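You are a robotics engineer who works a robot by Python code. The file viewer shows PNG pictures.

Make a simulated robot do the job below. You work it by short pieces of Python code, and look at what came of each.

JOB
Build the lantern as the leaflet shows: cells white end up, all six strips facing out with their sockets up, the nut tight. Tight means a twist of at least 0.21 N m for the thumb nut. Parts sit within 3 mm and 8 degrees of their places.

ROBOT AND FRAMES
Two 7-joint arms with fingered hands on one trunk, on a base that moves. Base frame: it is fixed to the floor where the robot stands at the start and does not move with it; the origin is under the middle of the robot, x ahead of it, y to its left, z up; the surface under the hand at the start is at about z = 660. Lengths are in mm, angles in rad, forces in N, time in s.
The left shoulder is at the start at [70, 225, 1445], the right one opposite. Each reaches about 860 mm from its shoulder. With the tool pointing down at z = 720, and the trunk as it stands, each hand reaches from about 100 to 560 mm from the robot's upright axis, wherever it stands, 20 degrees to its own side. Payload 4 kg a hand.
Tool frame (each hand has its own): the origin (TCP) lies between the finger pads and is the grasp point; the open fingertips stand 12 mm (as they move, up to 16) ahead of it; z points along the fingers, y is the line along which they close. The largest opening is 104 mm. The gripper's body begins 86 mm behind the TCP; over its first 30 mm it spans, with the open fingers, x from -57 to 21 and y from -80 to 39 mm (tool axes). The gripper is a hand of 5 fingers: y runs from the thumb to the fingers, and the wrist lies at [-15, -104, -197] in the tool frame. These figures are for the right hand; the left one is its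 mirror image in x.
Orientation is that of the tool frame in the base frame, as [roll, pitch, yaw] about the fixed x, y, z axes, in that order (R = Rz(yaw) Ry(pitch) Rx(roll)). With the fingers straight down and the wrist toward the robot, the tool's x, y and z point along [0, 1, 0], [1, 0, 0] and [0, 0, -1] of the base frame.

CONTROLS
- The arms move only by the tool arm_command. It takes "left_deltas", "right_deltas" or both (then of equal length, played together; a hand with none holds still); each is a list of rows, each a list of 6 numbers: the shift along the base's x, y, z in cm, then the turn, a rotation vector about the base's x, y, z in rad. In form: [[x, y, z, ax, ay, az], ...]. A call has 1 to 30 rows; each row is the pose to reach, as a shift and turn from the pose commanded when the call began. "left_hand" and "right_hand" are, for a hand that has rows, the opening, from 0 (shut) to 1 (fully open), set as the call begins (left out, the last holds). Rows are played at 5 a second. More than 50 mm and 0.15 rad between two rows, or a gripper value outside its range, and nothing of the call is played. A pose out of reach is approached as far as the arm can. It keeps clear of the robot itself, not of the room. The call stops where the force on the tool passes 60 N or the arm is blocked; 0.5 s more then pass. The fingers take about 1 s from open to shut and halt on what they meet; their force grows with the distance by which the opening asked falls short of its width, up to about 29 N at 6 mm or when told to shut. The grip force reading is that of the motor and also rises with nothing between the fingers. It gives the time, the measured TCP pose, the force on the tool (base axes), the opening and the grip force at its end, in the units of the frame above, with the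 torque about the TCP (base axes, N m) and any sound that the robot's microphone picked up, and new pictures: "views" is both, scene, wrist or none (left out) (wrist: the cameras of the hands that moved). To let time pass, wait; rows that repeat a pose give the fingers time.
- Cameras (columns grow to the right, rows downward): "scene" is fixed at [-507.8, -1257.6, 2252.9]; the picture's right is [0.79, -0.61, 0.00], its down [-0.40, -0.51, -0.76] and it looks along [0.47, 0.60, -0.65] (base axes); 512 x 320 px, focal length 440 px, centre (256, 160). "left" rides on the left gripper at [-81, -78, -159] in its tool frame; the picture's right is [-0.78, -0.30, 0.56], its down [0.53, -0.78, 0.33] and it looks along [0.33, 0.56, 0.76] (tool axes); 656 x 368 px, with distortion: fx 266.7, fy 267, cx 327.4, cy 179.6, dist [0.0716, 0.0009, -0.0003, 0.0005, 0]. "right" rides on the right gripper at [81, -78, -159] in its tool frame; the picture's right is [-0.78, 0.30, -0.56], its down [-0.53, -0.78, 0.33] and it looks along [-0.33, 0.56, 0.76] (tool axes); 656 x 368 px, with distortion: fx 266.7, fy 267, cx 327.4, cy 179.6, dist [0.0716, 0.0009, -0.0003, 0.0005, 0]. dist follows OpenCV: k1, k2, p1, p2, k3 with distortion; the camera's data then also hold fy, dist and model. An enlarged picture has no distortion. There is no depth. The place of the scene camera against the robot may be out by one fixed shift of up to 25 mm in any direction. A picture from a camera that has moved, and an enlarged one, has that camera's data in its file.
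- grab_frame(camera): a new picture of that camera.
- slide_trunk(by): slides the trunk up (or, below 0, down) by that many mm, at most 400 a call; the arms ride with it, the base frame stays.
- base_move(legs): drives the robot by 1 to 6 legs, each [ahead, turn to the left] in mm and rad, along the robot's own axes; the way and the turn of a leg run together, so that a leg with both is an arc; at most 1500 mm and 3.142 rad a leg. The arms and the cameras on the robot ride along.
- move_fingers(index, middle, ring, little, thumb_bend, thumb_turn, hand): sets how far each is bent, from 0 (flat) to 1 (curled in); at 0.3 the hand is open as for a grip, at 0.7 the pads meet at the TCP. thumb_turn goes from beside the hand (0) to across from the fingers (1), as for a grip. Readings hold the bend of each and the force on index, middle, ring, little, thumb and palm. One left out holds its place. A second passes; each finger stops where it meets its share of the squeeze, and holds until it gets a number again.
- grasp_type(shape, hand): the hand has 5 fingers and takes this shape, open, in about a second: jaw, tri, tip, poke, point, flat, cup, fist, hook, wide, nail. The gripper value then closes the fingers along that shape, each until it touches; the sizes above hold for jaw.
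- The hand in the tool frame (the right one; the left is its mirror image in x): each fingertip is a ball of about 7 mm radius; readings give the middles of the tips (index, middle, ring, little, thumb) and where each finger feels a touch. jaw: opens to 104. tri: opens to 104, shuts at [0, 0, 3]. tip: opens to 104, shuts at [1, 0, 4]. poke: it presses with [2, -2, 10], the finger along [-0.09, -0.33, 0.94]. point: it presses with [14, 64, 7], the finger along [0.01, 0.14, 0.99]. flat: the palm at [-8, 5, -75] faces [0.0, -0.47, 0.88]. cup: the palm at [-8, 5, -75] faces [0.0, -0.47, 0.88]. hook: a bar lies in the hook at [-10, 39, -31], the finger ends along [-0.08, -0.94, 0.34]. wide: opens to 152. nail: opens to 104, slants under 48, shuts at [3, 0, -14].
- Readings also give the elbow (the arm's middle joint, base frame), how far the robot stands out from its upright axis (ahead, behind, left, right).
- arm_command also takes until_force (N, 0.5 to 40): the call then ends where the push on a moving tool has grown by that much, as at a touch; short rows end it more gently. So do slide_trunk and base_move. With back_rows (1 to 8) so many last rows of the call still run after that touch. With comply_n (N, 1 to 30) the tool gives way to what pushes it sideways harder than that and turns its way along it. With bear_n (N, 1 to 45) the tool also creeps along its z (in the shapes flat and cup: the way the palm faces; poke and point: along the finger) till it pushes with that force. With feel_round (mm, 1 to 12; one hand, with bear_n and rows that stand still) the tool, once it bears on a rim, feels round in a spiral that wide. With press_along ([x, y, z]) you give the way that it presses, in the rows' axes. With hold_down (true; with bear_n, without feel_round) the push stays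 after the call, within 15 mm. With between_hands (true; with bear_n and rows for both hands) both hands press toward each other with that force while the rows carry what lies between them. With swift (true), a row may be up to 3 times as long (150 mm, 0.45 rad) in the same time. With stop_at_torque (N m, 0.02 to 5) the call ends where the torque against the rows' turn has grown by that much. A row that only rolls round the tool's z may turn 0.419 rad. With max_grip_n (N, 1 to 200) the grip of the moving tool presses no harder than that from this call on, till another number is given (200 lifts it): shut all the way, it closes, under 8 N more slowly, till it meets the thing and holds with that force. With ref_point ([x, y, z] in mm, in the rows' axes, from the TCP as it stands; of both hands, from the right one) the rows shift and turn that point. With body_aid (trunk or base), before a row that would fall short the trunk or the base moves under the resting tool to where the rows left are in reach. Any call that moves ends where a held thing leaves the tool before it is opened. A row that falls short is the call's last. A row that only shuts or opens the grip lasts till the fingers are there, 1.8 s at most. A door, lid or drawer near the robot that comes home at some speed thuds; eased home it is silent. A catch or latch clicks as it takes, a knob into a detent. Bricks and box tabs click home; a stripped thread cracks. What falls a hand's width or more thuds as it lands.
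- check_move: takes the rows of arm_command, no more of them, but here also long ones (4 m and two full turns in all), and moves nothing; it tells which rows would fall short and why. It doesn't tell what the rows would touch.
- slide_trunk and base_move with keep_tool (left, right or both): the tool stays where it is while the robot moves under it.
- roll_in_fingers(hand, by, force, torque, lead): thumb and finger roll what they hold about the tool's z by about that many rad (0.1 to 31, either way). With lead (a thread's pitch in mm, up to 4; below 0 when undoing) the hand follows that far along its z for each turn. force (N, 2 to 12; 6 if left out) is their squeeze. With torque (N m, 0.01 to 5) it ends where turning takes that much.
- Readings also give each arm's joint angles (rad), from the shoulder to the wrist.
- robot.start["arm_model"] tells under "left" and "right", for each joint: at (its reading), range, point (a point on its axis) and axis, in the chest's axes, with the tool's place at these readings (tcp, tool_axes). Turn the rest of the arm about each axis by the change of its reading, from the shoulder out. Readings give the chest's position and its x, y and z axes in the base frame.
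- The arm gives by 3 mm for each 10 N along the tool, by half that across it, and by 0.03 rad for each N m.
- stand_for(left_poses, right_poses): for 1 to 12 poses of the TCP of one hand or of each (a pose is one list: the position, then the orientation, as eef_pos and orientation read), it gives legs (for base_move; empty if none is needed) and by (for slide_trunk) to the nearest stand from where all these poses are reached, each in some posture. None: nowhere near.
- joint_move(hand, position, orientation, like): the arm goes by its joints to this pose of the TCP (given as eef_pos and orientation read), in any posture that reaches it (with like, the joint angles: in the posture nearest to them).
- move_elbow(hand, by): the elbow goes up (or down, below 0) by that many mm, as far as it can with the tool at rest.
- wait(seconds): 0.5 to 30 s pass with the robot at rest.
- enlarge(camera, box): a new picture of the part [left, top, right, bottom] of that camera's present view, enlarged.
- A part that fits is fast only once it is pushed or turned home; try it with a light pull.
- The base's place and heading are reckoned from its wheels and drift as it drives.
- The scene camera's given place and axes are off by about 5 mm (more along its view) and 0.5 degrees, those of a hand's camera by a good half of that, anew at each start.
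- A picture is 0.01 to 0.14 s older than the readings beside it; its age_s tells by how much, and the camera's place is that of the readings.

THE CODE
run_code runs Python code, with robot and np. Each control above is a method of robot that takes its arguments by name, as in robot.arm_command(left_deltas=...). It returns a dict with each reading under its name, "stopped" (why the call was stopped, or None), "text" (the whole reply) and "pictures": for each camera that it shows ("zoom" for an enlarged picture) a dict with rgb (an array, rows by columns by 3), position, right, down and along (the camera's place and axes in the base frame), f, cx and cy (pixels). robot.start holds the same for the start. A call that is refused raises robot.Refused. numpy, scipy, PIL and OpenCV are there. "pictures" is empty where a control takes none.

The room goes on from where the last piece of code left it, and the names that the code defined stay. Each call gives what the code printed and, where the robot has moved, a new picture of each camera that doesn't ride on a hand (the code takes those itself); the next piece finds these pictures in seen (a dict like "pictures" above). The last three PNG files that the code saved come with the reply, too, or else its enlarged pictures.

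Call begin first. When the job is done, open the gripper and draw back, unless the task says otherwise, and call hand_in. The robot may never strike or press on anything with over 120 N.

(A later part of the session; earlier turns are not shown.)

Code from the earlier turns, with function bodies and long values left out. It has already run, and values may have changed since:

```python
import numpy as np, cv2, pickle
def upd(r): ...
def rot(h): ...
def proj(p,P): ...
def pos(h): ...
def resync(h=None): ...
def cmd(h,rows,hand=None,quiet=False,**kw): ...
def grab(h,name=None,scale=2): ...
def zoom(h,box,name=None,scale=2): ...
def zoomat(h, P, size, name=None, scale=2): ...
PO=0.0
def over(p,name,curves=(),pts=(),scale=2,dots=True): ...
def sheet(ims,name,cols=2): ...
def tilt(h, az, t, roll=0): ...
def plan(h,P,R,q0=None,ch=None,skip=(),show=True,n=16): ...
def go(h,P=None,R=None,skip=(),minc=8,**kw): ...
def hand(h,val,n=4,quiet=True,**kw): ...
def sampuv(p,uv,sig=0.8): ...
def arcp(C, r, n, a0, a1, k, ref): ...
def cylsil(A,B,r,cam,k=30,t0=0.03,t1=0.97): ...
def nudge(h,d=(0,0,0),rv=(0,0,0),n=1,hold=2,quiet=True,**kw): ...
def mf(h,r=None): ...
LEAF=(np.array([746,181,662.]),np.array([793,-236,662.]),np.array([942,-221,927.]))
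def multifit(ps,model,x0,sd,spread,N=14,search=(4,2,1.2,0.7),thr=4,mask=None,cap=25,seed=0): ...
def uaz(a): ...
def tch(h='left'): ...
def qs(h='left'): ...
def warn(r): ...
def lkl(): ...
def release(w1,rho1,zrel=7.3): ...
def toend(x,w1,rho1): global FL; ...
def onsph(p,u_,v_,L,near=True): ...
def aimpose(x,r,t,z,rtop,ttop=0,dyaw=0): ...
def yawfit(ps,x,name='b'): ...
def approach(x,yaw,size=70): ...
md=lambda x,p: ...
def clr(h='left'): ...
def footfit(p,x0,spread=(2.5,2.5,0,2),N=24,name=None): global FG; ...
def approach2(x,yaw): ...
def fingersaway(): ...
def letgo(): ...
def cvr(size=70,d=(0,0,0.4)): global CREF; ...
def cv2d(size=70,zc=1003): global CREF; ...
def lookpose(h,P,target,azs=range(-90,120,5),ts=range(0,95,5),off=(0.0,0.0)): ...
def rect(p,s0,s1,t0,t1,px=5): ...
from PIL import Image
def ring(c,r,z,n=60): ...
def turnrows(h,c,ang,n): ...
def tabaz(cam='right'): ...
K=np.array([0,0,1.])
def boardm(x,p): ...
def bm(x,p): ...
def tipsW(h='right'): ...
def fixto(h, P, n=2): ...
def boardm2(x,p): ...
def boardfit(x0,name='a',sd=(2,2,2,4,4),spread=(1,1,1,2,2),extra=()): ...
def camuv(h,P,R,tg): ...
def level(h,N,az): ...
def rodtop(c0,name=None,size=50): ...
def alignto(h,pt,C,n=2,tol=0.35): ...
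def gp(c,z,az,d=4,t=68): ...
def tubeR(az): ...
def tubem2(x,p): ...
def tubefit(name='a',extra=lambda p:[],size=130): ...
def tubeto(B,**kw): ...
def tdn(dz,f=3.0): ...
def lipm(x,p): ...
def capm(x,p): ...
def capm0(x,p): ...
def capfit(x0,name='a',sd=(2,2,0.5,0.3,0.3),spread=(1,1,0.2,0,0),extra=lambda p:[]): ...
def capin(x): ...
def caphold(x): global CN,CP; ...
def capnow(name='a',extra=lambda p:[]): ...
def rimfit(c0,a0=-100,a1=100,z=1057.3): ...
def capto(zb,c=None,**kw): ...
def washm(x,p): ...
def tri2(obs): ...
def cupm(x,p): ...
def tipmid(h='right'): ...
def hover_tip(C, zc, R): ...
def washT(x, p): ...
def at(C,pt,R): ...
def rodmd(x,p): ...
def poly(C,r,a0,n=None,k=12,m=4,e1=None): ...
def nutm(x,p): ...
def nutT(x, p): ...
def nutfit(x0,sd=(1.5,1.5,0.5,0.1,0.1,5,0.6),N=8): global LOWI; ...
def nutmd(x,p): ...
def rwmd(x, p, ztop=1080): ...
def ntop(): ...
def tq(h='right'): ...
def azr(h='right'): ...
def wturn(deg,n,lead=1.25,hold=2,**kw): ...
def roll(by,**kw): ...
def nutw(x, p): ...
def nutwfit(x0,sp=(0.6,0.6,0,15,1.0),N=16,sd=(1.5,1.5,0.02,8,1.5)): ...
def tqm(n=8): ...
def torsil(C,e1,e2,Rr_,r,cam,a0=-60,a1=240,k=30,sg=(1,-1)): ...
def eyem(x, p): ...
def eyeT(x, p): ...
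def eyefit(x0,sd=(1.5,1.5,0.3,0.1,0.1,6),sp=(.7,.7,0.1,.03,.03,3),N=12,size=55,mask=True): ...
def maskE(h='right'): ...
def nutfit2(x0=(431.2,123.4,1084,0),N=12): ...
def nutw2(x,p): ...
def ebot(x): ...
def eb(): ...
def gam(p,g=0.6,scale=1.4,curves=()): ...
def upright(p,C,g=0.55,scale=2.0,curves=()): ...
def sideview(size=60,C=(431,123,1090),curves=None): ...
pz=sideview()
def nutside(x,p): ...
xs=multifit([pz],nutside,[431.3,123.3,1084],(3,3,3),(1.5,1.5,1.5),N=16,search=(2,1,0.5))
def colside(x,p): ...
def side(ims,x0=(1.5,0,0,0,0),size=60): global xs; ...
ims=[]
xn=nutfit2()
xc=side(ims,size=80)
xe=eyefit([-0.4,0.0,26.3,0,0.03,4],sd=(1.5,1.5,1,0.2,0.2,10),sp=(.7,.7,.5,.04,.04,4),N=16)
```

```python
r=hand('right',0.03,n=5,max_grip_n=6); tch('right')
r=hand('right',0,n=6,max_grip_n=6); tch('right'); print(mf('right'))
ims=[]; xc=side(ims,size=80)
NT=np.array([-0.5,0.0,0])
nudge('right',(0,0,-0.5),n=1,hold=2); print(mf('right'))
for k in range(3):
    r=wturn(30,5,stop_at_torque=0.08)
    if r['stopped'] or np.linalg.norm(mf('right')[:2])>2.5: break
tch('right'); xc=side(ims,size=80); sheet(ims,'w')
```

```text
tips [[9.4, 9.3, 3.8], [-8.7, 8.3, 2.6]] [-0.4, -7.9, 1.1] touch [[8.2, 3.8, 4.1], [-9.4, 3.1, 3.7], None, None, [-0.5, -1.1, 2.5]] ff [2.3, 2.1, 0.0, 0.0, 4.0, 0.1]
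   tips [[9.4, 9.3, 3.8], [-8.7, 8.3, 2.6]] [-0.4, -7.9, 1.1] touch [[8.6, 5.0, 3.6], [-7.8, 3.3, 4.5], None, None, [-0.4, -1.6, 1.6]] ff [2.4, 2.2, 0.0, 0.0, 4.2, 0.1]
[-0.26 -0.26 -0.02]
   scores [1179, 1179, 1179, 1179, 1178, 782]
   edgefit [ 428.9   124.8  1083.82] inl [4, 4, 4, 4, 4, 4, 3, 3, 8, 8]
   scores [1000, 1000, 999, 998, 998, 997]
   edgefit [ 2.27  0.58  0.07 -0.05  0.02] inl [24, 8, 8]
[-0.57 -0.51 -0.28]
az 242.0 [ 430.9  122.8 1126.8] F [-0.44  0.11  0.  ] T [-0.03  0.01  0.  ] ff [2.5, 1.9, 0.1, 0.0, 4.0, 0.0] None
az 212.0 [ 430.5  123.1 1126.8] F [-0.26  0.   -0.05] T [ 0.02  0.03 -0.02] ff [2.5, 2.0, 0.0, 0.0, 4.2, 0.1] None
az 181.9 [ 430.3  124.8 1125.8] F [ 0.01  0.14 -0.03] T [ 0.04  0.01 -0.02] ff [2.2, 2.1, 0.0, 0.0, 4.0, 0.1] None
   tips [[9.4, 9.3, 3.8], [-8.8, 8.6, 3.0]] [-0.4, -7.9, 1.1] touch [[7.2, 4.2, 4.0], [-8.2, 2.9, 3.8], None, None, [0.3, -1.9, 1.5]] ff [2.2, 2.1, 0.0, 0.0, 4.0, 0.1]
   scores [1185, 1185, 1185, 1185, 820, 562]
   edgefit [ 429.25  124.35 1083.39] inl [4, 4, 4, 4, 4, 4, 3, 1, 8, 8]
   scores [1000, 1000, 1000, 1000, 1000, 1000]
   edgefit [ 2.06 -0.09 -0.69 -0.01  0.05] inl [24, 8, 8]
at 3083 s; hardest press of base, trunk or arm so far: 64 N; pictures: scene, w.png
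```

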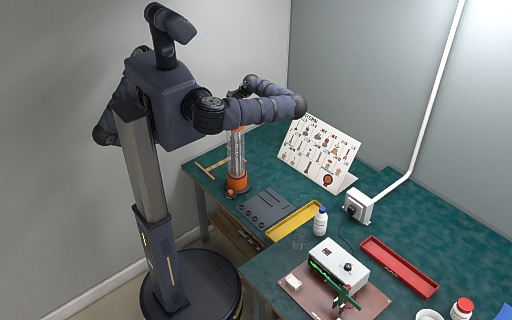

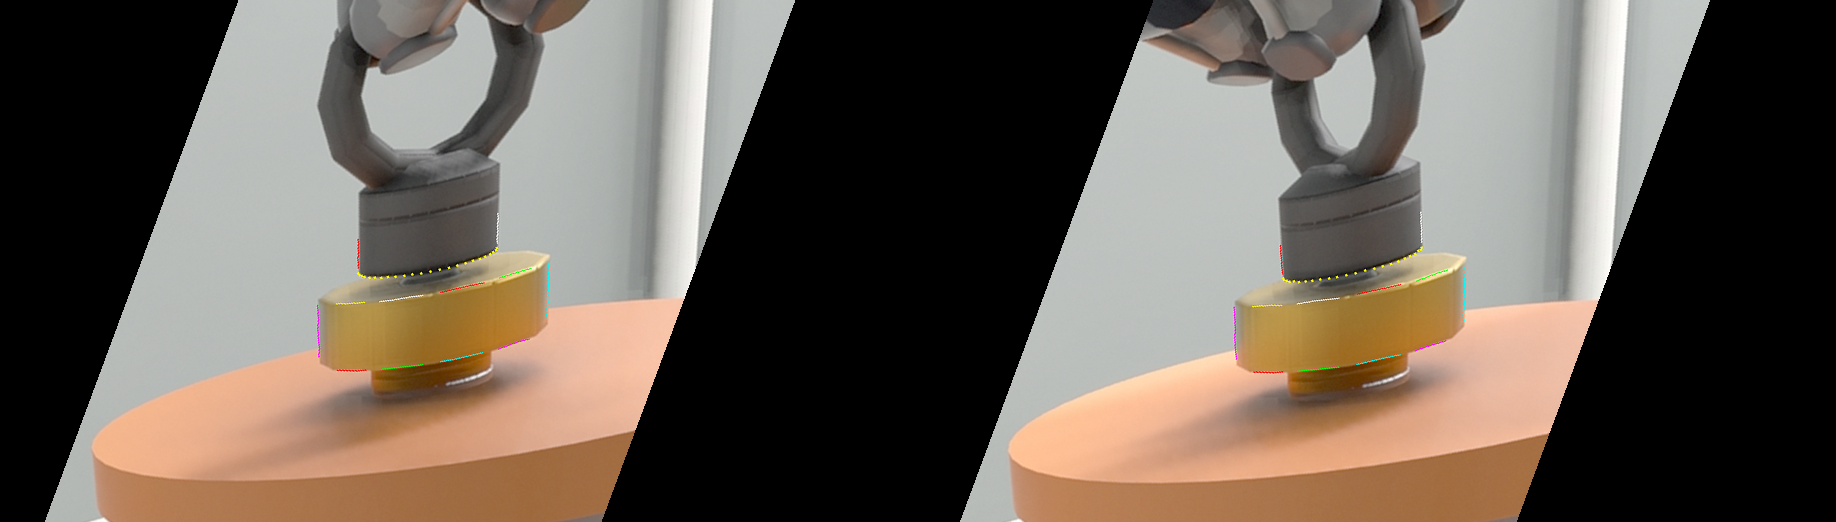

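```python
nudge('right',(0,0,-0.7),n=1,hold=3); print(mf('right'))
for k in range(3):
    r=wturn(30,5,stop_at_torque=0.08)
    if r['stopped'] or np.linalg.norm(mf('right')[:2])>2.5: break
tch('right'); qs('right'); ims=[]; xc=side(ims,size=60)
r=nudge('right',(0,0,1.5),n=3,hold=3); print('pull',mf('right')); xc=side(ims,size=60)
r=nudge('right',(0,0,-1.5),n=3,hold=3); print('back',mf('right'))
sheet(ims,'w')
```

```text
[ 0.55 -0.1   1.79]
az 151.7 [ 430.4  123.4 1125.2] F [0.12 0.13 1.15] T [0.01 0.01 0.04] ff [2.4, 2.3, 0.0, 0.0, 4.2, 0.0] None
az 122.0 [ 431.6  123.2 1125.5] F [-0.05 -0.21  0.96] T [ 0.01 -0.02  0.02] ff [2.4, 2.2, 0.0, 0.0, 4.2, 0.0] None
az 92.2 [ 430.8  124.2 1125.5] F [0.62 0.06 1.99] T [0.03 0.   0.01] ff [2.3, 2.4, 0.1, 0.0, 4.1, 0.0] None
   tips [[9.4, 9.3, 3.8], [-8.5, 9.4, 3.6]] [-0.4, -7.9, 1.1] touch [[7.7, 3.5, 3.8], [-9.0, 2.7, 4.4], None, None, [1.1, -3.2, 1.6]] ff [2.3, 2.4, 0.1, 0.0, 4.1, 0.0]
     [396.7, -199.1, 1308.8] [1.145, -0.028, -1.618, 1.838, 0.51, -1.777, 1.724] out 342.0
   scores [1189, 1189, 1182, 1182, 1176, 699]
   edgefit [ 428.87  124.68 1083.36] inl [4, 4, 4, 4, 4, 4, 4, 4, 8, 8]
   scores [985, 985, 985, 985, 984, 984]
   edgefit [ 1.78 -0.01 -0.31  0.    0.01] inl [24, 8, 8]
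pull [ 0.15 -0.34 -0.03]
   scores [1192, 1191, 1191, 1163, 1163, 678]
   edgefit [ 428.79  124.57 1083.51] inl [4, 4, 4, 4, 4, 4, 4, 4, 8, 8]
   scores [919, 918, 918, 918, 918, 876]
   edgefit [ 2.26 -0.09 -0.33  0.04  0.  ] inl [23, 8, 8]
back [-0.01  0.3   0.96]
at 3091 s; hardest press of base, trunk or arm so far: 64 N; pictures: scene, w.png
```

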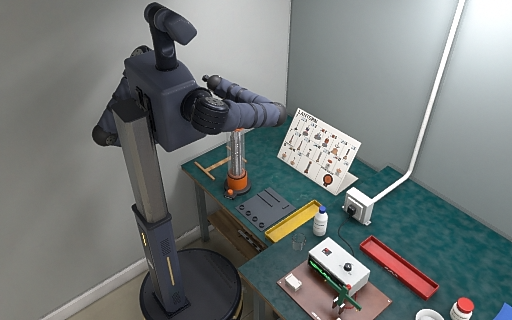

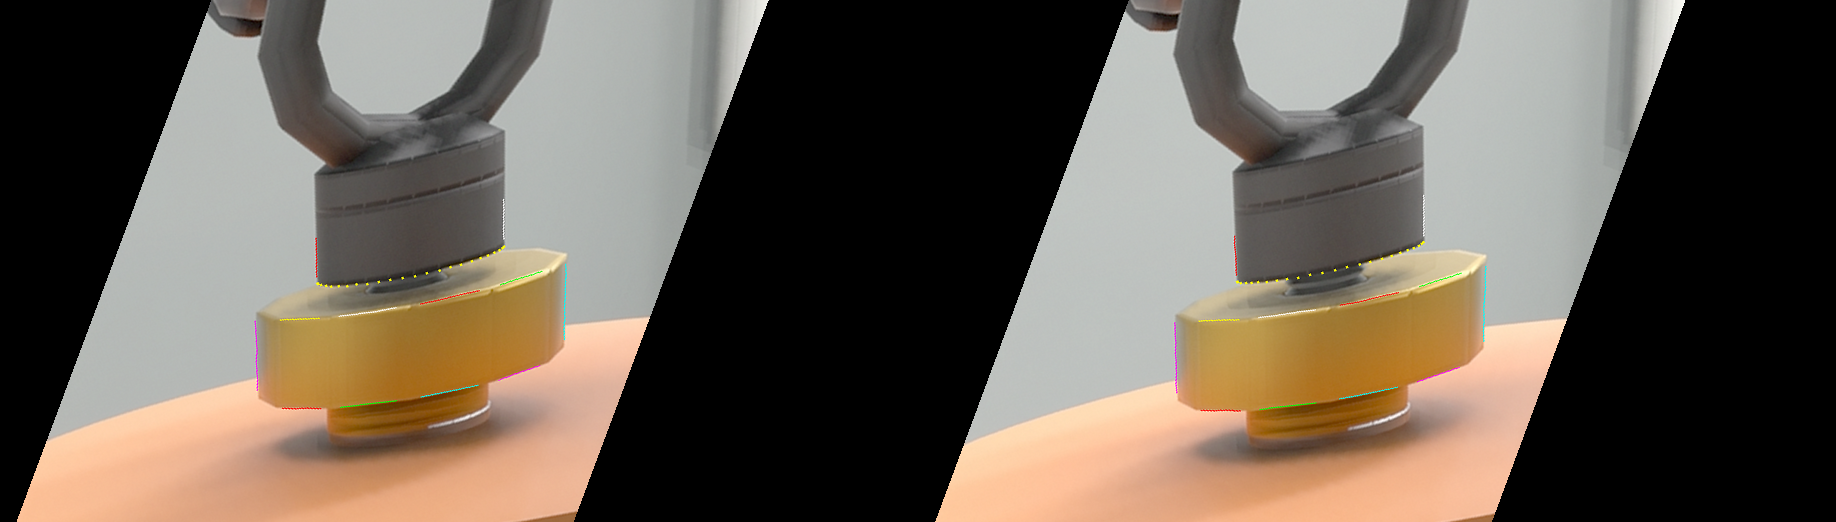

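```python
r=wturn(-28,5,lead=0)
r=hand('right',0,n=5,max_grip_n=14); tch('right'); print(mf('right'))
ims=[]
for f in (4,8):
    r=cmd('right',[[0]*6]*8,bear_n=f,quiet=False); print(f,mf('right')); warn(r); tch('right')
    xc=side(ims,size=70)
sheet(ims,'w')
```

```text
az 120.0 [ 430.4  122.9 1125.8] F [-0.16  0.55  0.31] T [-0.01  0.   -0.01] ff [2.6, 2.2, 0.1, 0.0, 4.2, 0.1] None
   tips [[8.2, 8.6, 4.0], [-8.9, 7.9, 3.1]] [-0.1, -6.5, 1.6] touch [[8.4, 3.6, 3.4], [-9.3, 2.8, 3.3], None, None, [0.1, -1.3, 0.9]] ff [6.5, 5.5, 0.1, 0.0, 11.1, 0.1]
[0.42 0.72 0.06]
right pos [ 432.6  123.7 1123. ] rpy [179.6  -0.1 120. ] F [0.4, 0.9, 3.4] T [0.03, -0.02, 0.02] gap 4.7 ff [6.6, 5.8, 0.0, 0.0, 10.3, 0.0]
4 [0.9  0.82 3.19]
   tips [[7.5, 7.5, 2.6], [-8.9, 7.9, 3.1]] [-0.1, -6.5, 1.6] touch [[8.3, 2.9, 2.5], [-8.5, 3.7, 3.0], None, None, [-0.2, -2.5, -0.3]] ff [6.6, 5.8, 0.0, 0.0, 10.3, 0.0]
   scores [1185, 1184, 1184, 1184, 1183, 757]
   edgefit [ 429.03  124.49 1083.53] inl [4, 4, 4, 4, 4, 4, 4, 3, 8, 8]
   scores [997, 996, 996, 993, 993, 989]
   edgefit [ 1.91 -0.13 -0.68  0.01  0.03] inl [24, 8, 8]
right pos [ 431.6  123.8 1112.8] rpy [179.6  -0.1 120. ] F [0.8, -0.5, 6.2] T [-0.06, -0.04, 0.0] gap 3.8 ff [6.6, 5.4, 0.0, 0.1, 0.0, 0.1]
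8 [1.6  0.81 3.25]
   tips [[7.3, 6.6, 2.7], [-8.9, 5.5, 2.2]] [-0.6, -3.4, 1.0] touch [[7.5, 1.6, 3.6], [-8.9, 1.1, 2.2], None, None, None] ff [6.6, 5.4, 0.0, 0.1, 0.0, 0.1]
   scores [1188, 1188, 1187, 1187, 776, 585]
   edgefit [ 429.05  124.64 1083.33] inl [4, 4, 4, 4, 4, 4, 4, 4, 8, 8]
   scores [1000, 1000, 1000, 1000, 1000, 1000]
   edgefit [ 1.84 -0.14 -0.63  0.01  0.04] inl [24, 8, 8]
at 3097 s; hardest press of base, trunk or arm so far: 64 N; pictures: scene, w.png
```

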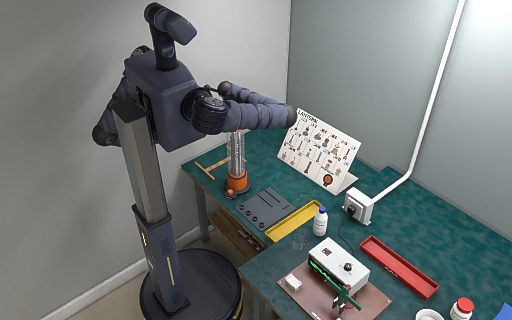

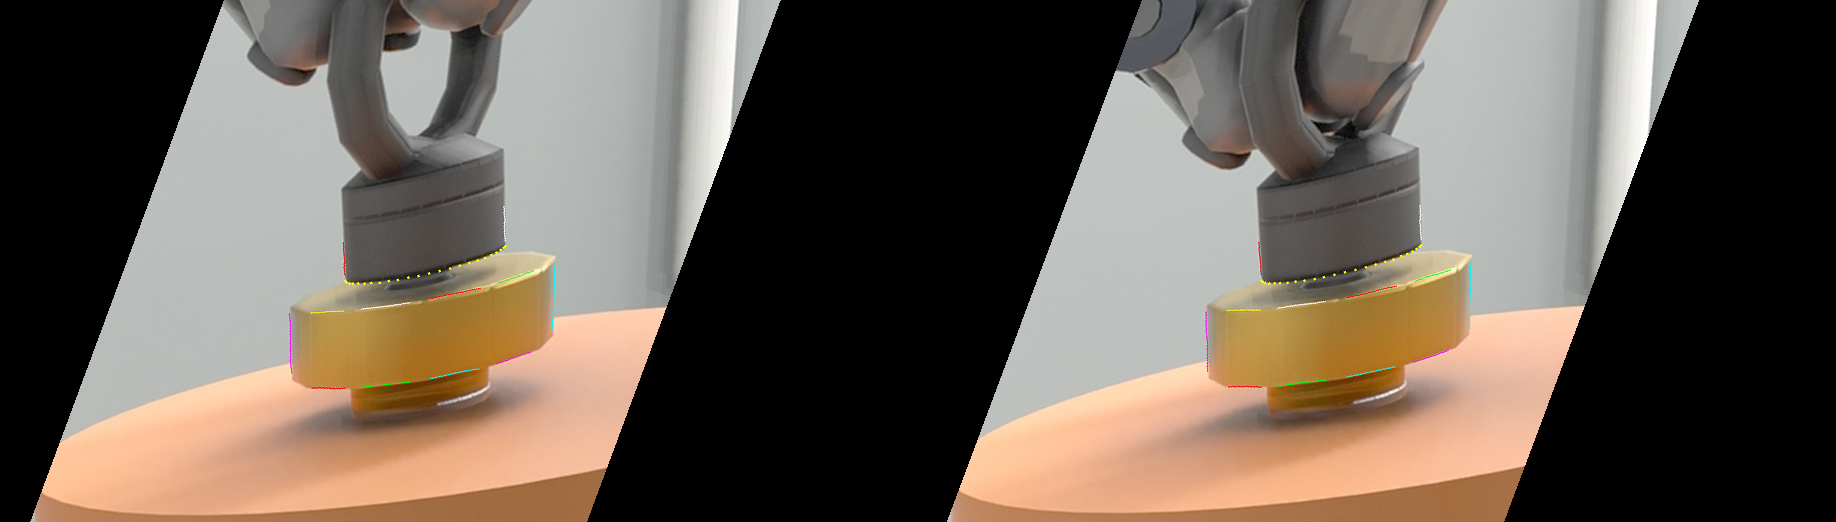

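```python
resync('right')
r=nudge('right',(0,0,1.5),n=3,hold=2); print(mf('right'))
r=hand('right',0,n=3,max_grip_n=3); tch('right')
r=hand('right',0.3,n=7,quiet=False); tch('right')
r=nudge('right',(0,0,40),n=8,hold=2,quiet=False,until_force=2)
ims=[]; xc=side(ims,size=70)
p=grab('right'); ims.append(over(p,None,scale=1.4)); print(LEAF)
sheet(ims,'w')
```

```text
[1.17 0.79 3.89]
   tips [[7.8, 6.2, 2.9], [-8.1, 7.0, 2.4]] [0.6, -4.5, 1.3] touch [[10.0, 0.6, 3.6], [-10.3, 0.2, 3.6], None, None, [1.1, -2.8, -7.7]] ff [1.5, 1.0, 0.1, 0.1, 0.8, 0.0]
right pos [ 431.3  123.6 1110.9] rpy [179.7  -0.1 120. ] F [0.3, -0.3, 0.4] T [-0.01, -0.04, 0.01] gap 30.7 ff [0.0, 0.1, 0.0, 0.0, 0.0, 0.1]
   tips [[7.2, 21.4, 3.9], [-9.4, 21.7, 3.8]] [-0.4, -23.3, 2.6] touch None ff [0.0, 0.1, 0.0, 0.0, 0.0, 0.1]
right pos [ 430.9  123.3 1150.6] rpy [179.7   0.  120. ] F [0.0, -0.3, 0.1] T [0.03, -0.01, -0.01] gap 30.7 ff [0.0, 0.0, 0.1, 0.1, 0.0, 0.1]
   scores [1187, 1187, 1187, 1187, 1187, 791]
   edgefit [ 428.81  124.69 1083.54] inl [4, 4, 4, 4, 4, 4, 4, 3, 8, 8]
   scores [1000, 1000, 1000, 1000, 1000, 1000]
   edgefit [ 1.71 -0.01 -0.36 -0.01  0.01] inl [24, 8, 8]
(array([746., 181., 662.]), array([ 793., -236.,  662.]), array([ 942., -221.,  927.]))
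at 3105 s; hardest press of base, trunk or arm so far: 64 N; pictures: scene, w.png
```

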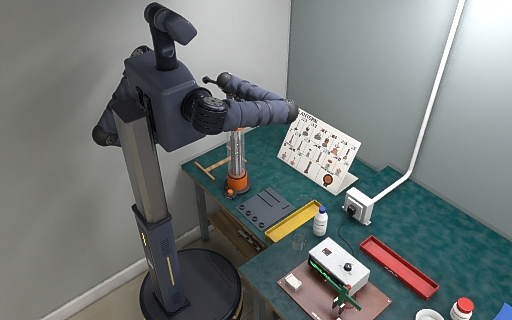

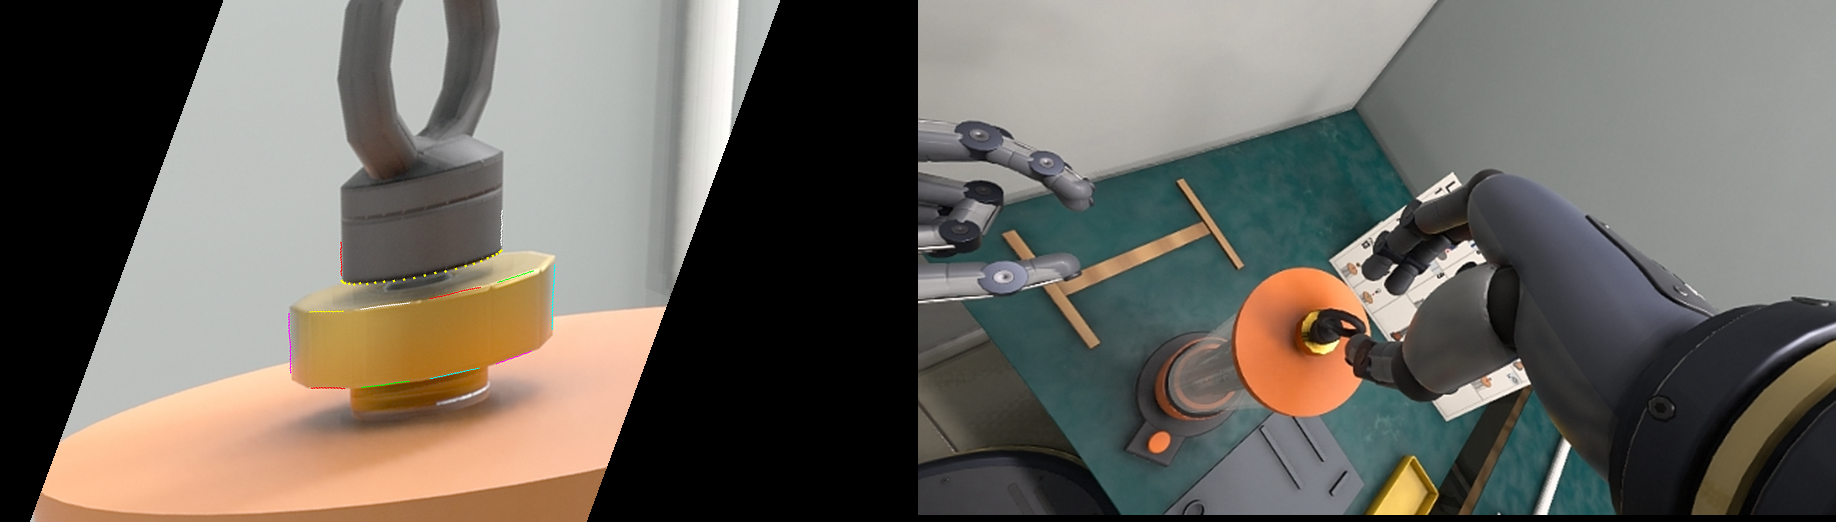

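```python
go('right',[430,-80,1150],tilt('right',120,0),skip=('rod',))
tgt=np.array([790,-30,715.])
best=lookpose('right',[640,-170,880],tgt,azs=range(20,140,5),ts=range(-20,60,5),off=(-0.35,-0.3)); print(best)
Rv=tilt('right',best[1],best[2])
q,out,err=plan('right',[520,-130,1000],tilt('right',100,0)); q,out,err=plan('right',[640,-170,880],Rv,q0=q)
```

```text
right pos [ 431.2  -78.9 1147.4] rpy [179.7  -0.1 120. ] F [0.0, -0.6, 0.4] T [-0.03, 0.01, -0.01] gap 30.7 ff [0.0, 0.0, 0.1, 0.0, 0.0, 0.0]
    elbow [323.1, -452.7, 1371.3] pred [ 325. -454. 1369.] q [ 1.27  0.81 -1.64  2.36  0.63 -1.21  1.16] {}
(np.float64(0.0005062879519324142), 100, 0)
plan right [ 520 -130 1000] q [ 1.01  0.74 -1.68  1.88  0.34 -1.03  1.37] elb [ 313. -435. 1304.] err 0.000 marg 0.16 {}
plan right [ 640 -170  880] q [ 0.97  0.46 -1.74  1.05  0.5  -0.49  1.16] elb [ 345. -355. 1266.] err 0.000 marg 0.63 {}
at 3106 s; hardest press of base, trunk or arm so far: 64 N; pictures: scene
```

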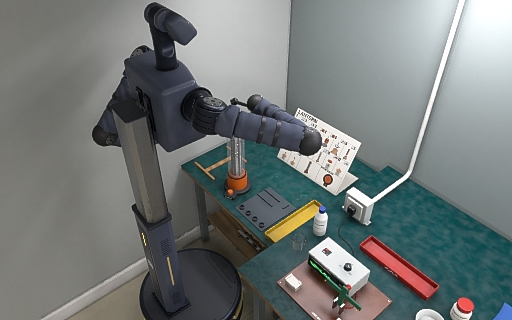

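```python
go('right',[520,-130,1000],tilt('right',100,0)); go('right',[640,-170,880],Rv,hold=3)
p=grab('right'); over(p,'w',scale=2)
```

```text
right pos [ 518.8 -130.3  999.2] rpy [-179.5   -0.1   99.8] F [-0.3, 0.0, -0.5] T [-0.01, 0.01, -0.01] gap 30.7 ff [0.0, 0.0, 0.0, 0.0, 0.0, 0.1]
    elbow [315.0, -436.2, 1301.9] pred [ 312. -435. 1303.] q [ 1.02  0.74 -1.69  1.87  0.35 -1.02  1.37] {}
right pos [ 638.8 -169.5  878.6] rpy [179.9   0.1  99.7] F [-0.9, -0.3, 0.1] T [-0.01, -0.01, -0.02] gap 30.8 ff [0.0, 0.0, 0.0, 0.0, 0.0, 0.1]
    elbow [344.0, -355.4, 1264.5] pred [ 344. -355. 1267.] q [ 0.96  0.45 -1.74  1.04  0.5  -0.49  1.17] {}
at 3110 s; hardest press of base, trunk or arm so far: 64 N; pictures: scene, w.png
```

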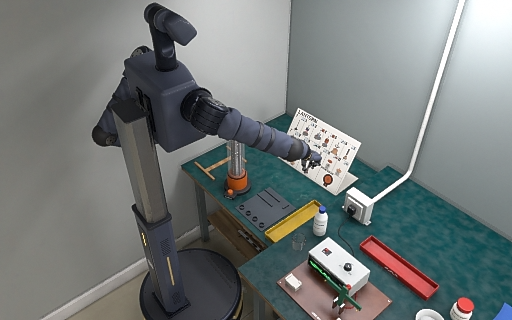

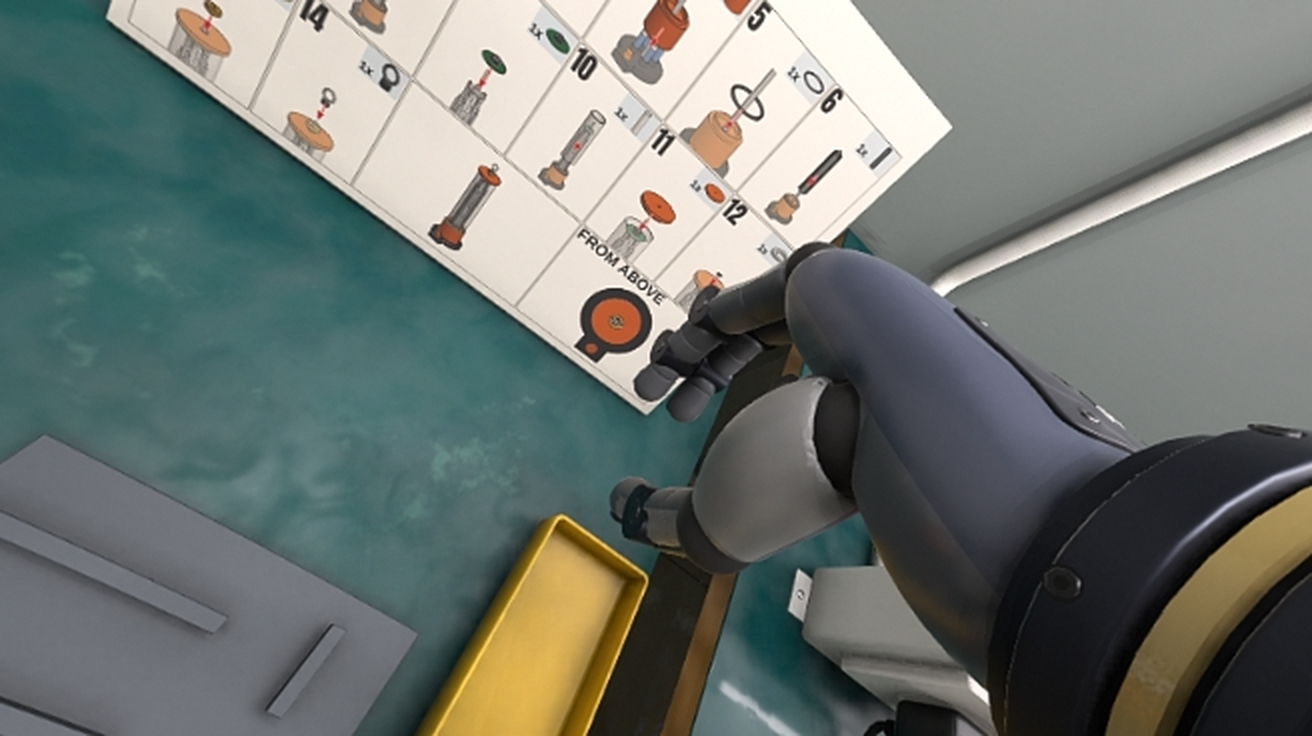

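```python
ims=[]
for b in ([50,0,160,62],[115,22,225,84],[215,72,275,106],[258,134,358,190]):
    ims.append(over(zoom('right',b),None,scale=1.4))
sheet(ims,'w')
```

```text
at 3110 s; hardest press of base, trunk or arm so far: 64 N; pictures: w.png
```

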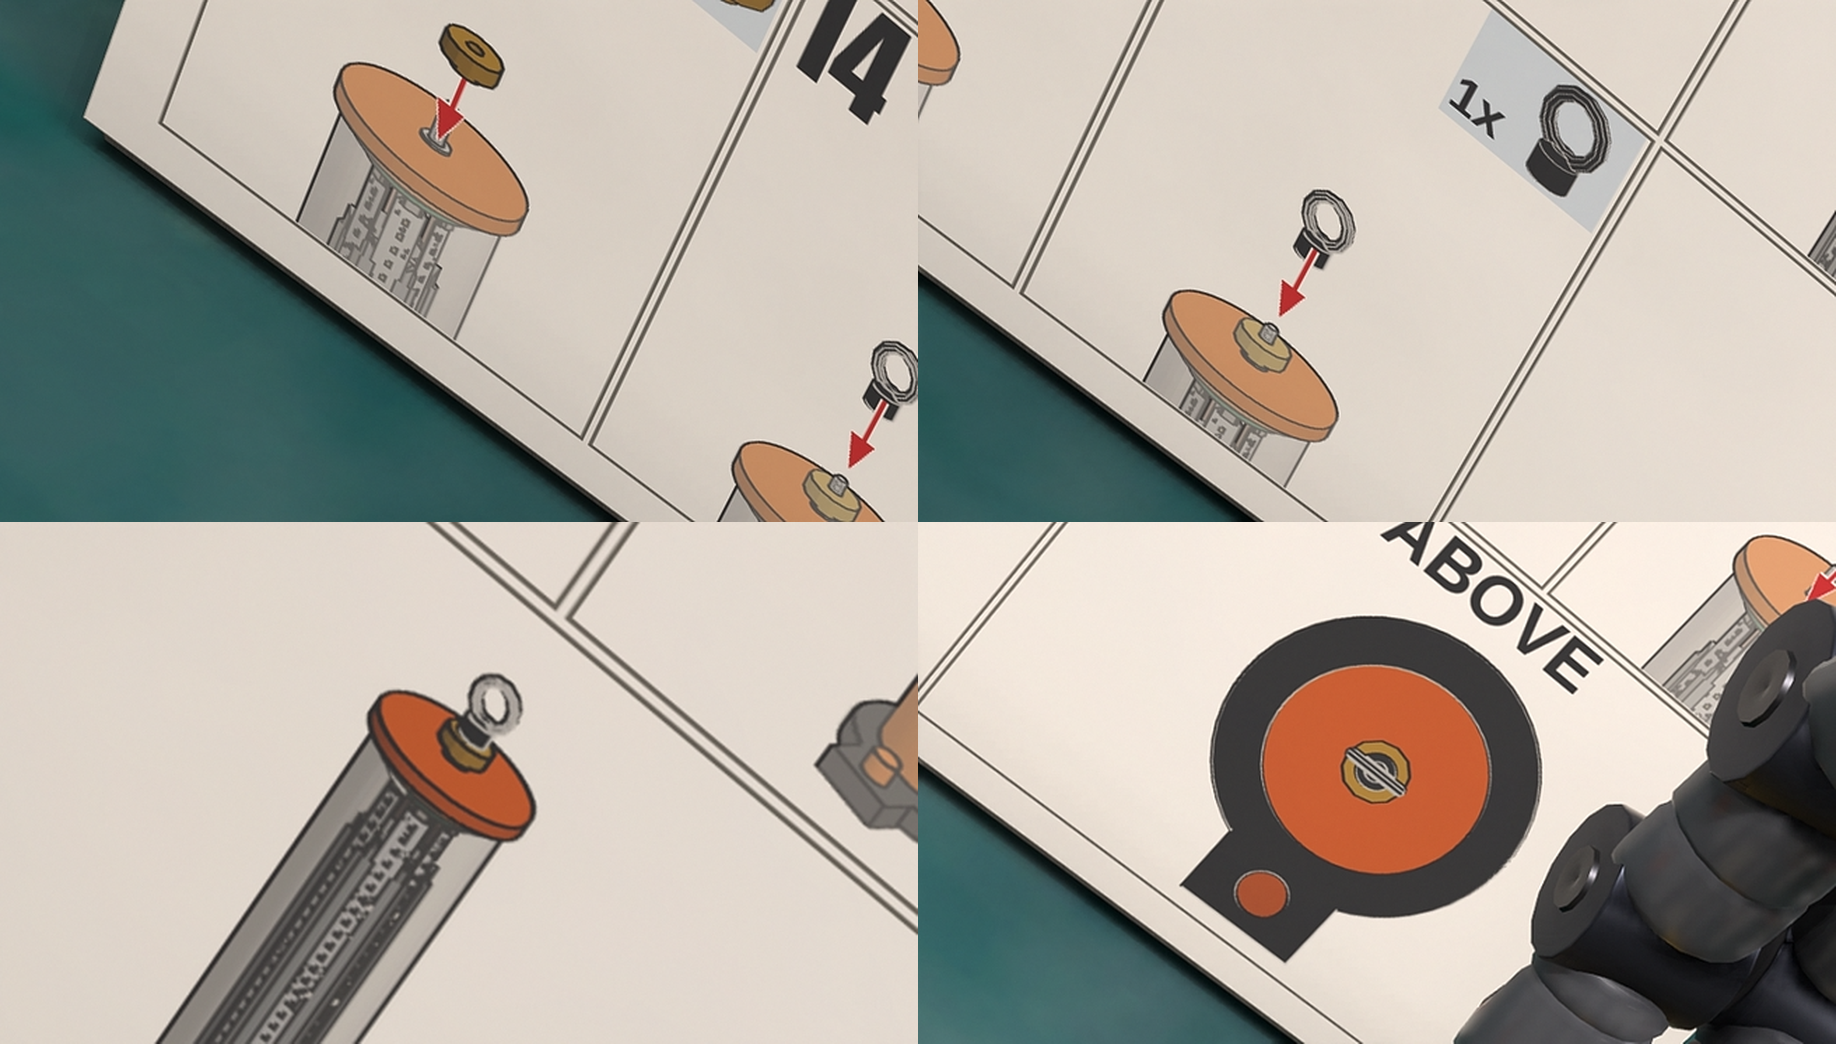

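```python
pz=sideview(36,C=(429,124.5,1091))
xs=multifit([pz],nutside,xs,(2,2,2),(0.5,0.5,0.5),N=6,search=(1.5,1,0.5))
# brightness profile up the near side of the collar and of the nut
def prof(r,zs,angs=np.arange(-35,36,5)):
    out=[]
    for z in zs:
        P=arcp(np.r_[xs[:2],xs[2]+z],r,K,-35,35,15,pz['position']); out.append(sampuv(pz,np.atleast_2d(proj(pz,P))).mean())
    return np.array(out)
zs=np.arange(0,18,0.2); pr=prof(8.95,zs)
print(' '.join('%.1f:%d'%(z,v) for z,v in zip(zs,pr)))
cur=[arcp(np.r_[xs[:2],xs[2]+z],8.95,K,-85,85,24,pz['position']) for z in (0,1.8,9.7,15)]
sheet([upright(pz,np.r_[xs[:2],xs[2]+7],g=0.5,scale=2,curves=cur)],'w',cols=1)
```

```text
scores [948, 948, 947, 947, 947, 946]
   edgefit [ 426.92  126.04 1083.66] inl [4, 4, 4, 2, 4, 4, 4, 4, 0, 8]
0.0:56 0.2:57 0.4:52 0.6:43 0.8:42 1.0:44 1.2:52 1.4:59 1.6:34 1.8:16 2.0:19 2.2:26 2.4:30 2.6:31 2.8:32 3.0:32 3.2:32 3.4:33 3.6:33 3.8:33 4.0:33 4.2:34 4.4:34 4.6:34 4.8:34 5.0:34 5.2:34 5.4:34 5.6:34 5.8:35 6.0:35 6.2:35 6.4:35 6.6:35 6.8:35 7.0:35 7.2:35 7.4:35 7.6:35 7.8:35 8.0:35 8.2:35 8.4:35 8.6:35 8.8:32 9.0:28 9.2:29 9.4:27 9.6:22 9.8:25 10.0:31 10.2:35 10.4:35 10.6:35 10.8:35 11.0:35 11.2:35 11.4:35 11.6:35 11.8:35 12.0:35 12.2:35 12.4:35 12.6:35 12.8:34 13.0:31 13.2:29 13.4:27 13.6:33 13.8:60 14.0:71 14.2:70 14.4:71 14.6:71 14.8:72 15.0:72 15.2:73 15.4:73 15.6:74 15.8:74 16.0:75 16.2:75 16.4:73 16.6:70 16.8:70 17.0:67 17.2:61 17.4:58 17.6:56 17.8:56
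at 3110 s; hardest press of base, trunk or arm so far: 64 N; pictures: w.png
```

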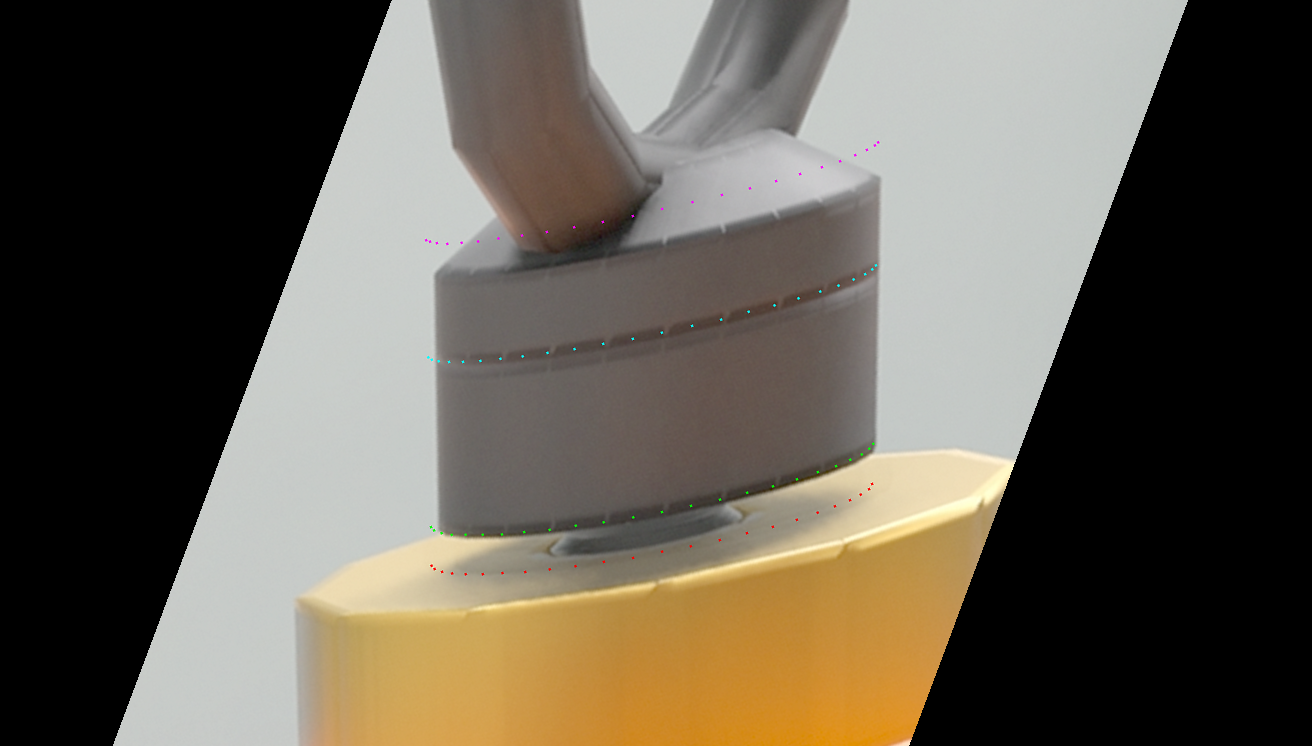

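```python
xs=np.array([428.9,124.6,1083.55])
go('right',[520,-130,1000],tilt('right',110,0)); go('right',[430,-60,1165],tilt('right',120,0))
Re=tilt('right',120,0)
go('right',[430.9,123.4,1165],Re,skip=('rod',)); go('right',[430.9,123.4,1128.5],Re,skip=('rod',),hold=3,step=10,until_force=2)
ims=[]; xe=eyefit([0,0,29,0,0,1],sd=(1.5,1.5,0.5,0.1,0.1,10),sp=(1,1,.3,.02,.02,4),N=12); print('EB',ebot(xe))
xn=nutfit2(); print('nut in tool',(xn[:3]-pos('right'))@rot('right')); sheet(ims,'w')
```

```text
right pos [ 520.2 -132.2 1001.1] rpy [179.6   0.1 110.5] F [0.5, 0.3, 0.2] T [-0.02, -0.02, 0.0] gap 30.8 ff [0.0, 0.0, 0.1, 0.0, 0.0, 0.1]
    elbow [308.8, -445.3, 1320.3] pred [ 314. -444. 1318.] q [ 1.06  0.78 -1.73  1.87  0.39 -0.86  1.21] {}
right pos [ 429.8  -59.  1164.3] rpy [-179.7    0.2  119.9] F [0.1, 0.2, 0.2] T [-0.02, 0.0, 0.0] gap 30.8 ff [0.0, 0.0, 0.0, 0.0, 0.0, 0.0]
    elbow [346.8, -434.3, 1383.8] pred [ 345. -433. 1380.] q [ 1.33  0.73 -1.65  2.35  0.68 -1.27  1.21] {}
right pos [ 432.4  122.6 1164. ] rpy [179.9  -0.1 120.2] F [-0.5, 0.6, -0.4] T [-0.02, 0.0, 0.01] gap 30.8 ff [0.0, 0.0, 0.0, 0.0, 0.0, 0.0]
    elbow [415.0, -243.8, 1361.7] pred [ 414. -245. 1359.] q [ 1.32  0.12 -1.62  1.97  0.68 -1.44  1.36] {}
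right pos [ 429.8  123.6 1129.4] rpy [179.8  -0.2 119.8] F [0.0, -0.3, -0.1] T [-0.01, 0.0, 0.01] gap 30.8 ff [0.0, 0.0, 0.0, 0.0, 0.0, 0.0]
    elbow [406.1, -249.3, 1335.4] pred [ 410. -248. 1342.] q [ 1.25  0.12 -1.68  1.93  0.59 -1.4   1.38] {}
   scores [1885, 1881, 1879, 1876, 1876, 1873]
   edgefit [-0.48  0.91 29.15  0.01 -0.01 -0.62] inl [25, 26, 10, 15, 5, 2]
EB [-0.6   1.09 42.55]
   scores [1084, 1072, 1072, 1071, 1069, 1069]
   edgefit [ 432.77  123.61 1084.      0.65] inl [0, 0, 0, 4, 4, 1, 3, 4, 0, 0, 0, 0, 2, 3, 4, 4, 4, 4, 4]
   az 120 eye bottom [ 430.52  123.03 1115.32] nut [432.77 123.61]
nut in tool [-1.06  1.78 44.73]
at 3117 s; hardest press of base, trunk or arm so far: 64 N; pictures: scene, w.png
```

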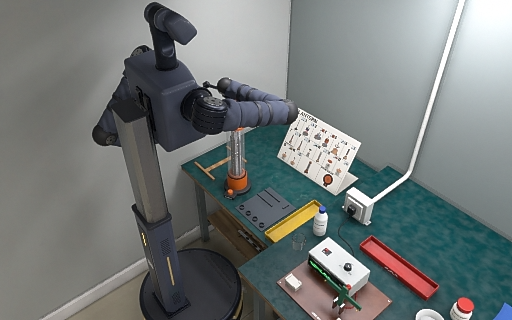

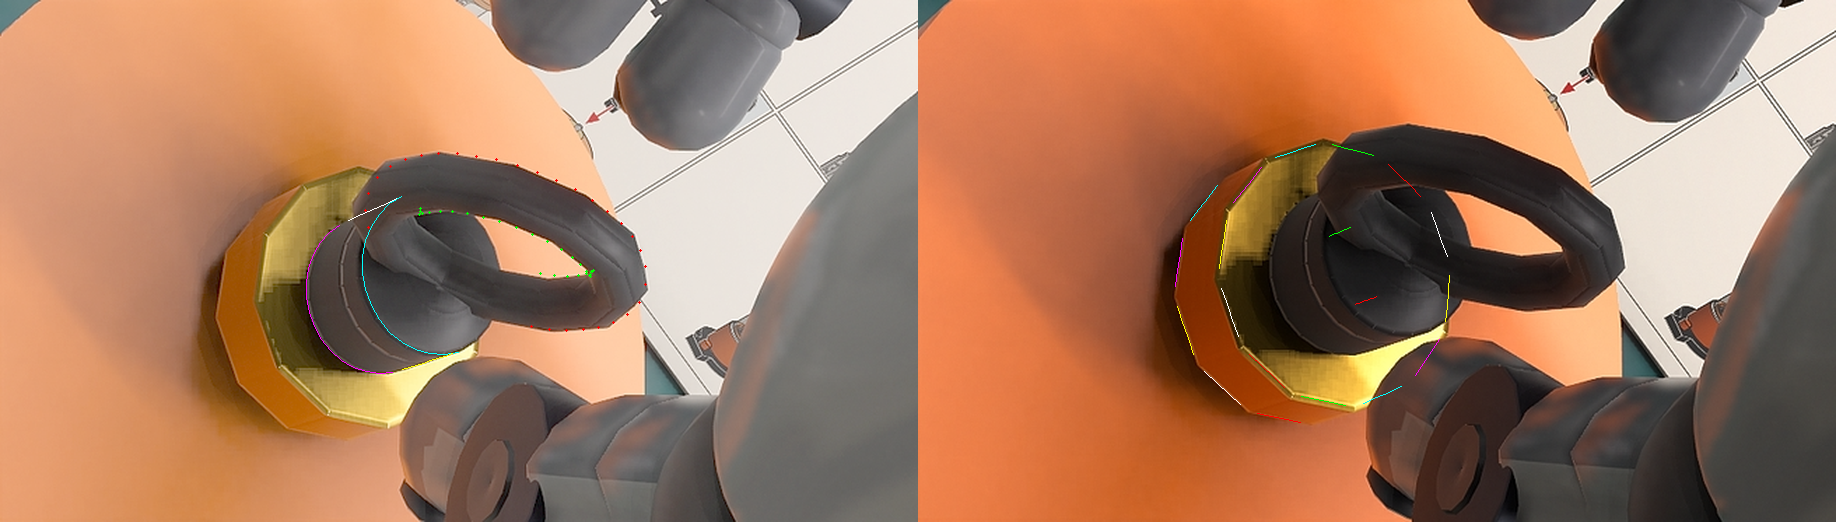

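```python
nudge('right',np.array([0,0,-3.0])+rot('right')@np.array([-0.3,0.1,0]),n=2,hold=2)
for o in (0.10,0.03,0): r=hand('right',o,n=5,max_grip_n=6)
tch('right'); print(mf('right'))
ims=[]; xc=side(ims,size=70)
r=nudge('right',(0,0,6),n=8,hold=0,until_force=2.5); upd(robot.wait(seconds=0.5)); print('lift',mf('right'))
xc=side(ims,x0=(7,0,0,0,0),size=70); tch('right'); sheet(ims,'w')
```

```text
tips [[8.3, 9.2, 3.2], [-10.0, 9.5, 2.9]] [-0.1, -9.2, 1.3] touch [[9.6, 3.7, 3.9], [-8.2, 3.1, 3.1], None, None, [0.0, -3.0, 0.8]] ff [1.5, 1.6, 0.0, 0.1, 2.8, 0.0]
[ 0.33 -0.09  0.07]
   scores [1190, 1189, 1189, 1189, 1175, 794]
   edgefit [ 428.93  124.47 1083.54] inl [4, 4, 4, 4, 4, 4, 4, 3, 8, 8]
   scores [949, 946, 910, 907, 907, 907]
   edgefit [ 2.63 -0.1  -0.66 -0.08  0.07] inl [17, 8, 8]
lift [ 0.34 -0.01 -0.37]
   scores [1180, 1177, 1176, 1175, 1165, 712]
   edgefit [ 429.21  124.29 1083.43] inl [4, 4, 4, 4, 4, 4, 4, 2, 8, 8]
   scores [1000, 1000, 1000, 1000, 998, 772]
   edgefit [ 8.28 -0.25 -0.55 -0.01  0.04] inl [24, 8, 8]
   tips [[8.3, 9.2, 3.2], [-10.0, 9.5, 2.9]] [-0.1, -9.2, 1.3] touch [[8.2, 3.5, 2.5], [-8.8, 1.7, 2.8], None, None, [0.4, -3.3, -0.3]] ff [1.4, 1.7, 0.1, 0.0, 2.8, 0.0]
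at 3125 s; hardest press of base, trunk or arm so far: 64 N; pictures: scene, w.png
```

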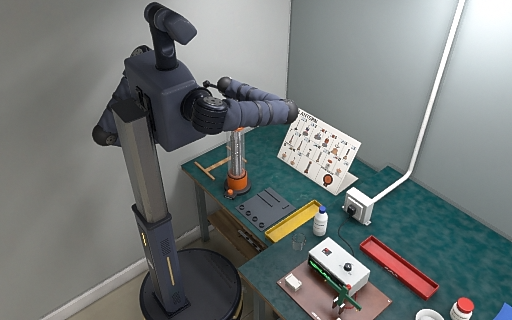

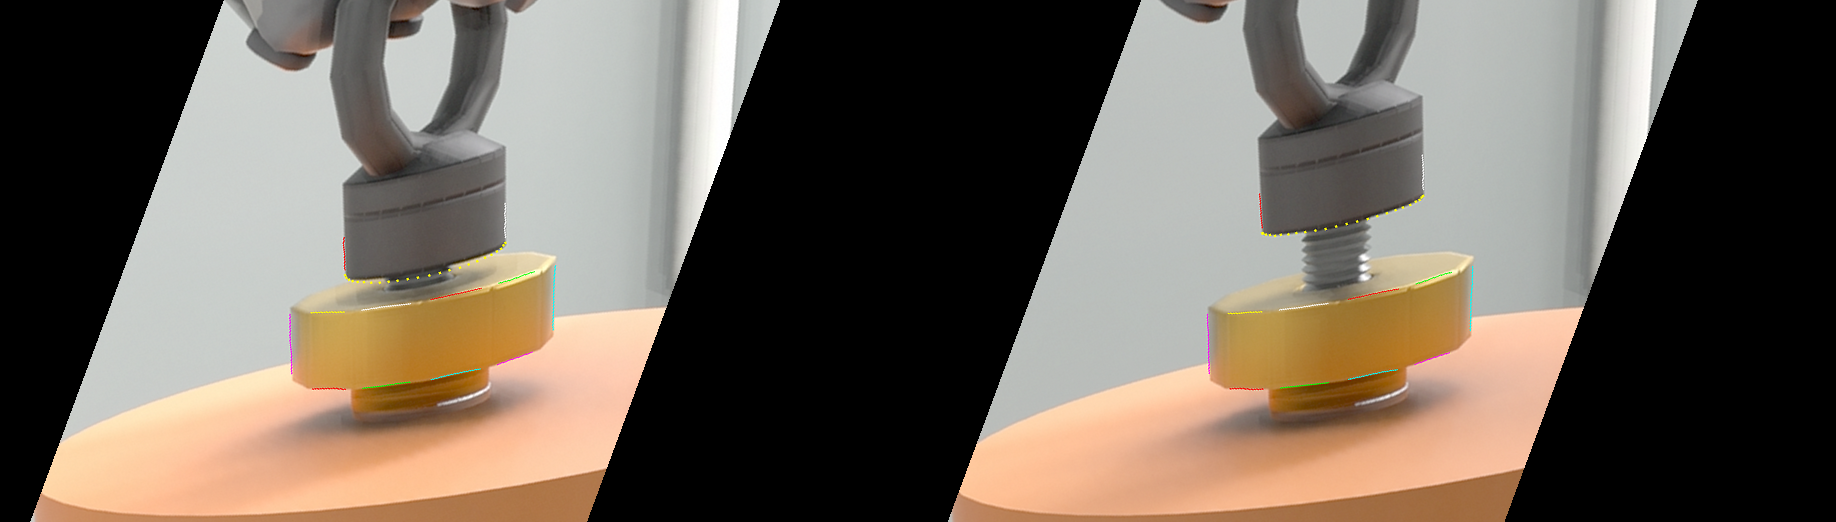

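```python
ims=[]
for k in range(4):
    r=nudge('right',(0,0,-2),n=6,hold=3); print(k,mf('right'))
    g=8.3-2*(k+1); xc=side(ims,x0=(max(g,1.8),0,0,0,0),size=70)
    if mf('right')[2]>1.0: break
tch('right'); sheet(ims,'w')
```

```text
0 [ 0.11 -0.29 -0.18]
   scores [1172, 1170, 1170, 1166, 1165, 673]
   edgefit [ 429.2   124.37 1083.4 ] inl [4, 4, 4, 4, 4, 4, 4, 1, 8, 8]
   scores [1000, 1000, 1000, 1000, 1000, 1000]
   edgefit [ 6.63 -0.25 -0.45 -0.    0.02] inl [24, 8, 8]
1 [-0.09 -0.17  0.4 ]
   scores [1189, 1189, 1189, 1189, 1162, 755]
   edgefit [ 429.03  124.44 1083.52] inl [4, 4, 4, 4, 4, 3, 4, 2, 8, 8]
   scores [1000, 1000, 1000, 1000, 1000, 1000]
   edgefit [ 4.33 -0.14 -0.31  0.    0.02] inl [24, 8, 8]
2 [-0.01  0.21 -0.2 ]
   scores [1191, 1190, 1189, 1188, 1188, 692]
   edgefit [ 429.22  124.4  1083.43] inl [4, 4, 4, 4, 4, 4, 4, 1, 8, 8]
   scores [1000, 1000, 1000, 1000, 1000, 1000]
   edgefit [ 2.92 -0.29 -0.56  0.01  0.03] inl [24, 8, 8]
3 [0.08 0.03 1.84]
   scores [1189, 1189, 1189, 1189, 1189, 811]
   edgefit [ 428.82  124.71 1083.55] inl [4, 4, 4, 4, 4, 4, 4, 3, 8, 8]
   scores [1000, 1000, 1000, 1000, 1000, 1000]
   edgefit [ 1.71 -0.1  -0.62 -0.    0.01] inl [24, 8, 8]
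   tips [[8.1, 9.4, 3.5], [-9.1, 8.2, 2.5]] [0.1, -7.5, 2.7] touch [[9.0, 4.1, 3.1], [-9.0, 3.9, 2.9], None, None, [-1.1, -3.2, 1.3]] ff [1.9, 2.4, 0.1, 0.0, 3.5, 0.0]
at 3133 s; hardest press of base, trunk or arm so far: 64 N; pictures: scene, w.png
```

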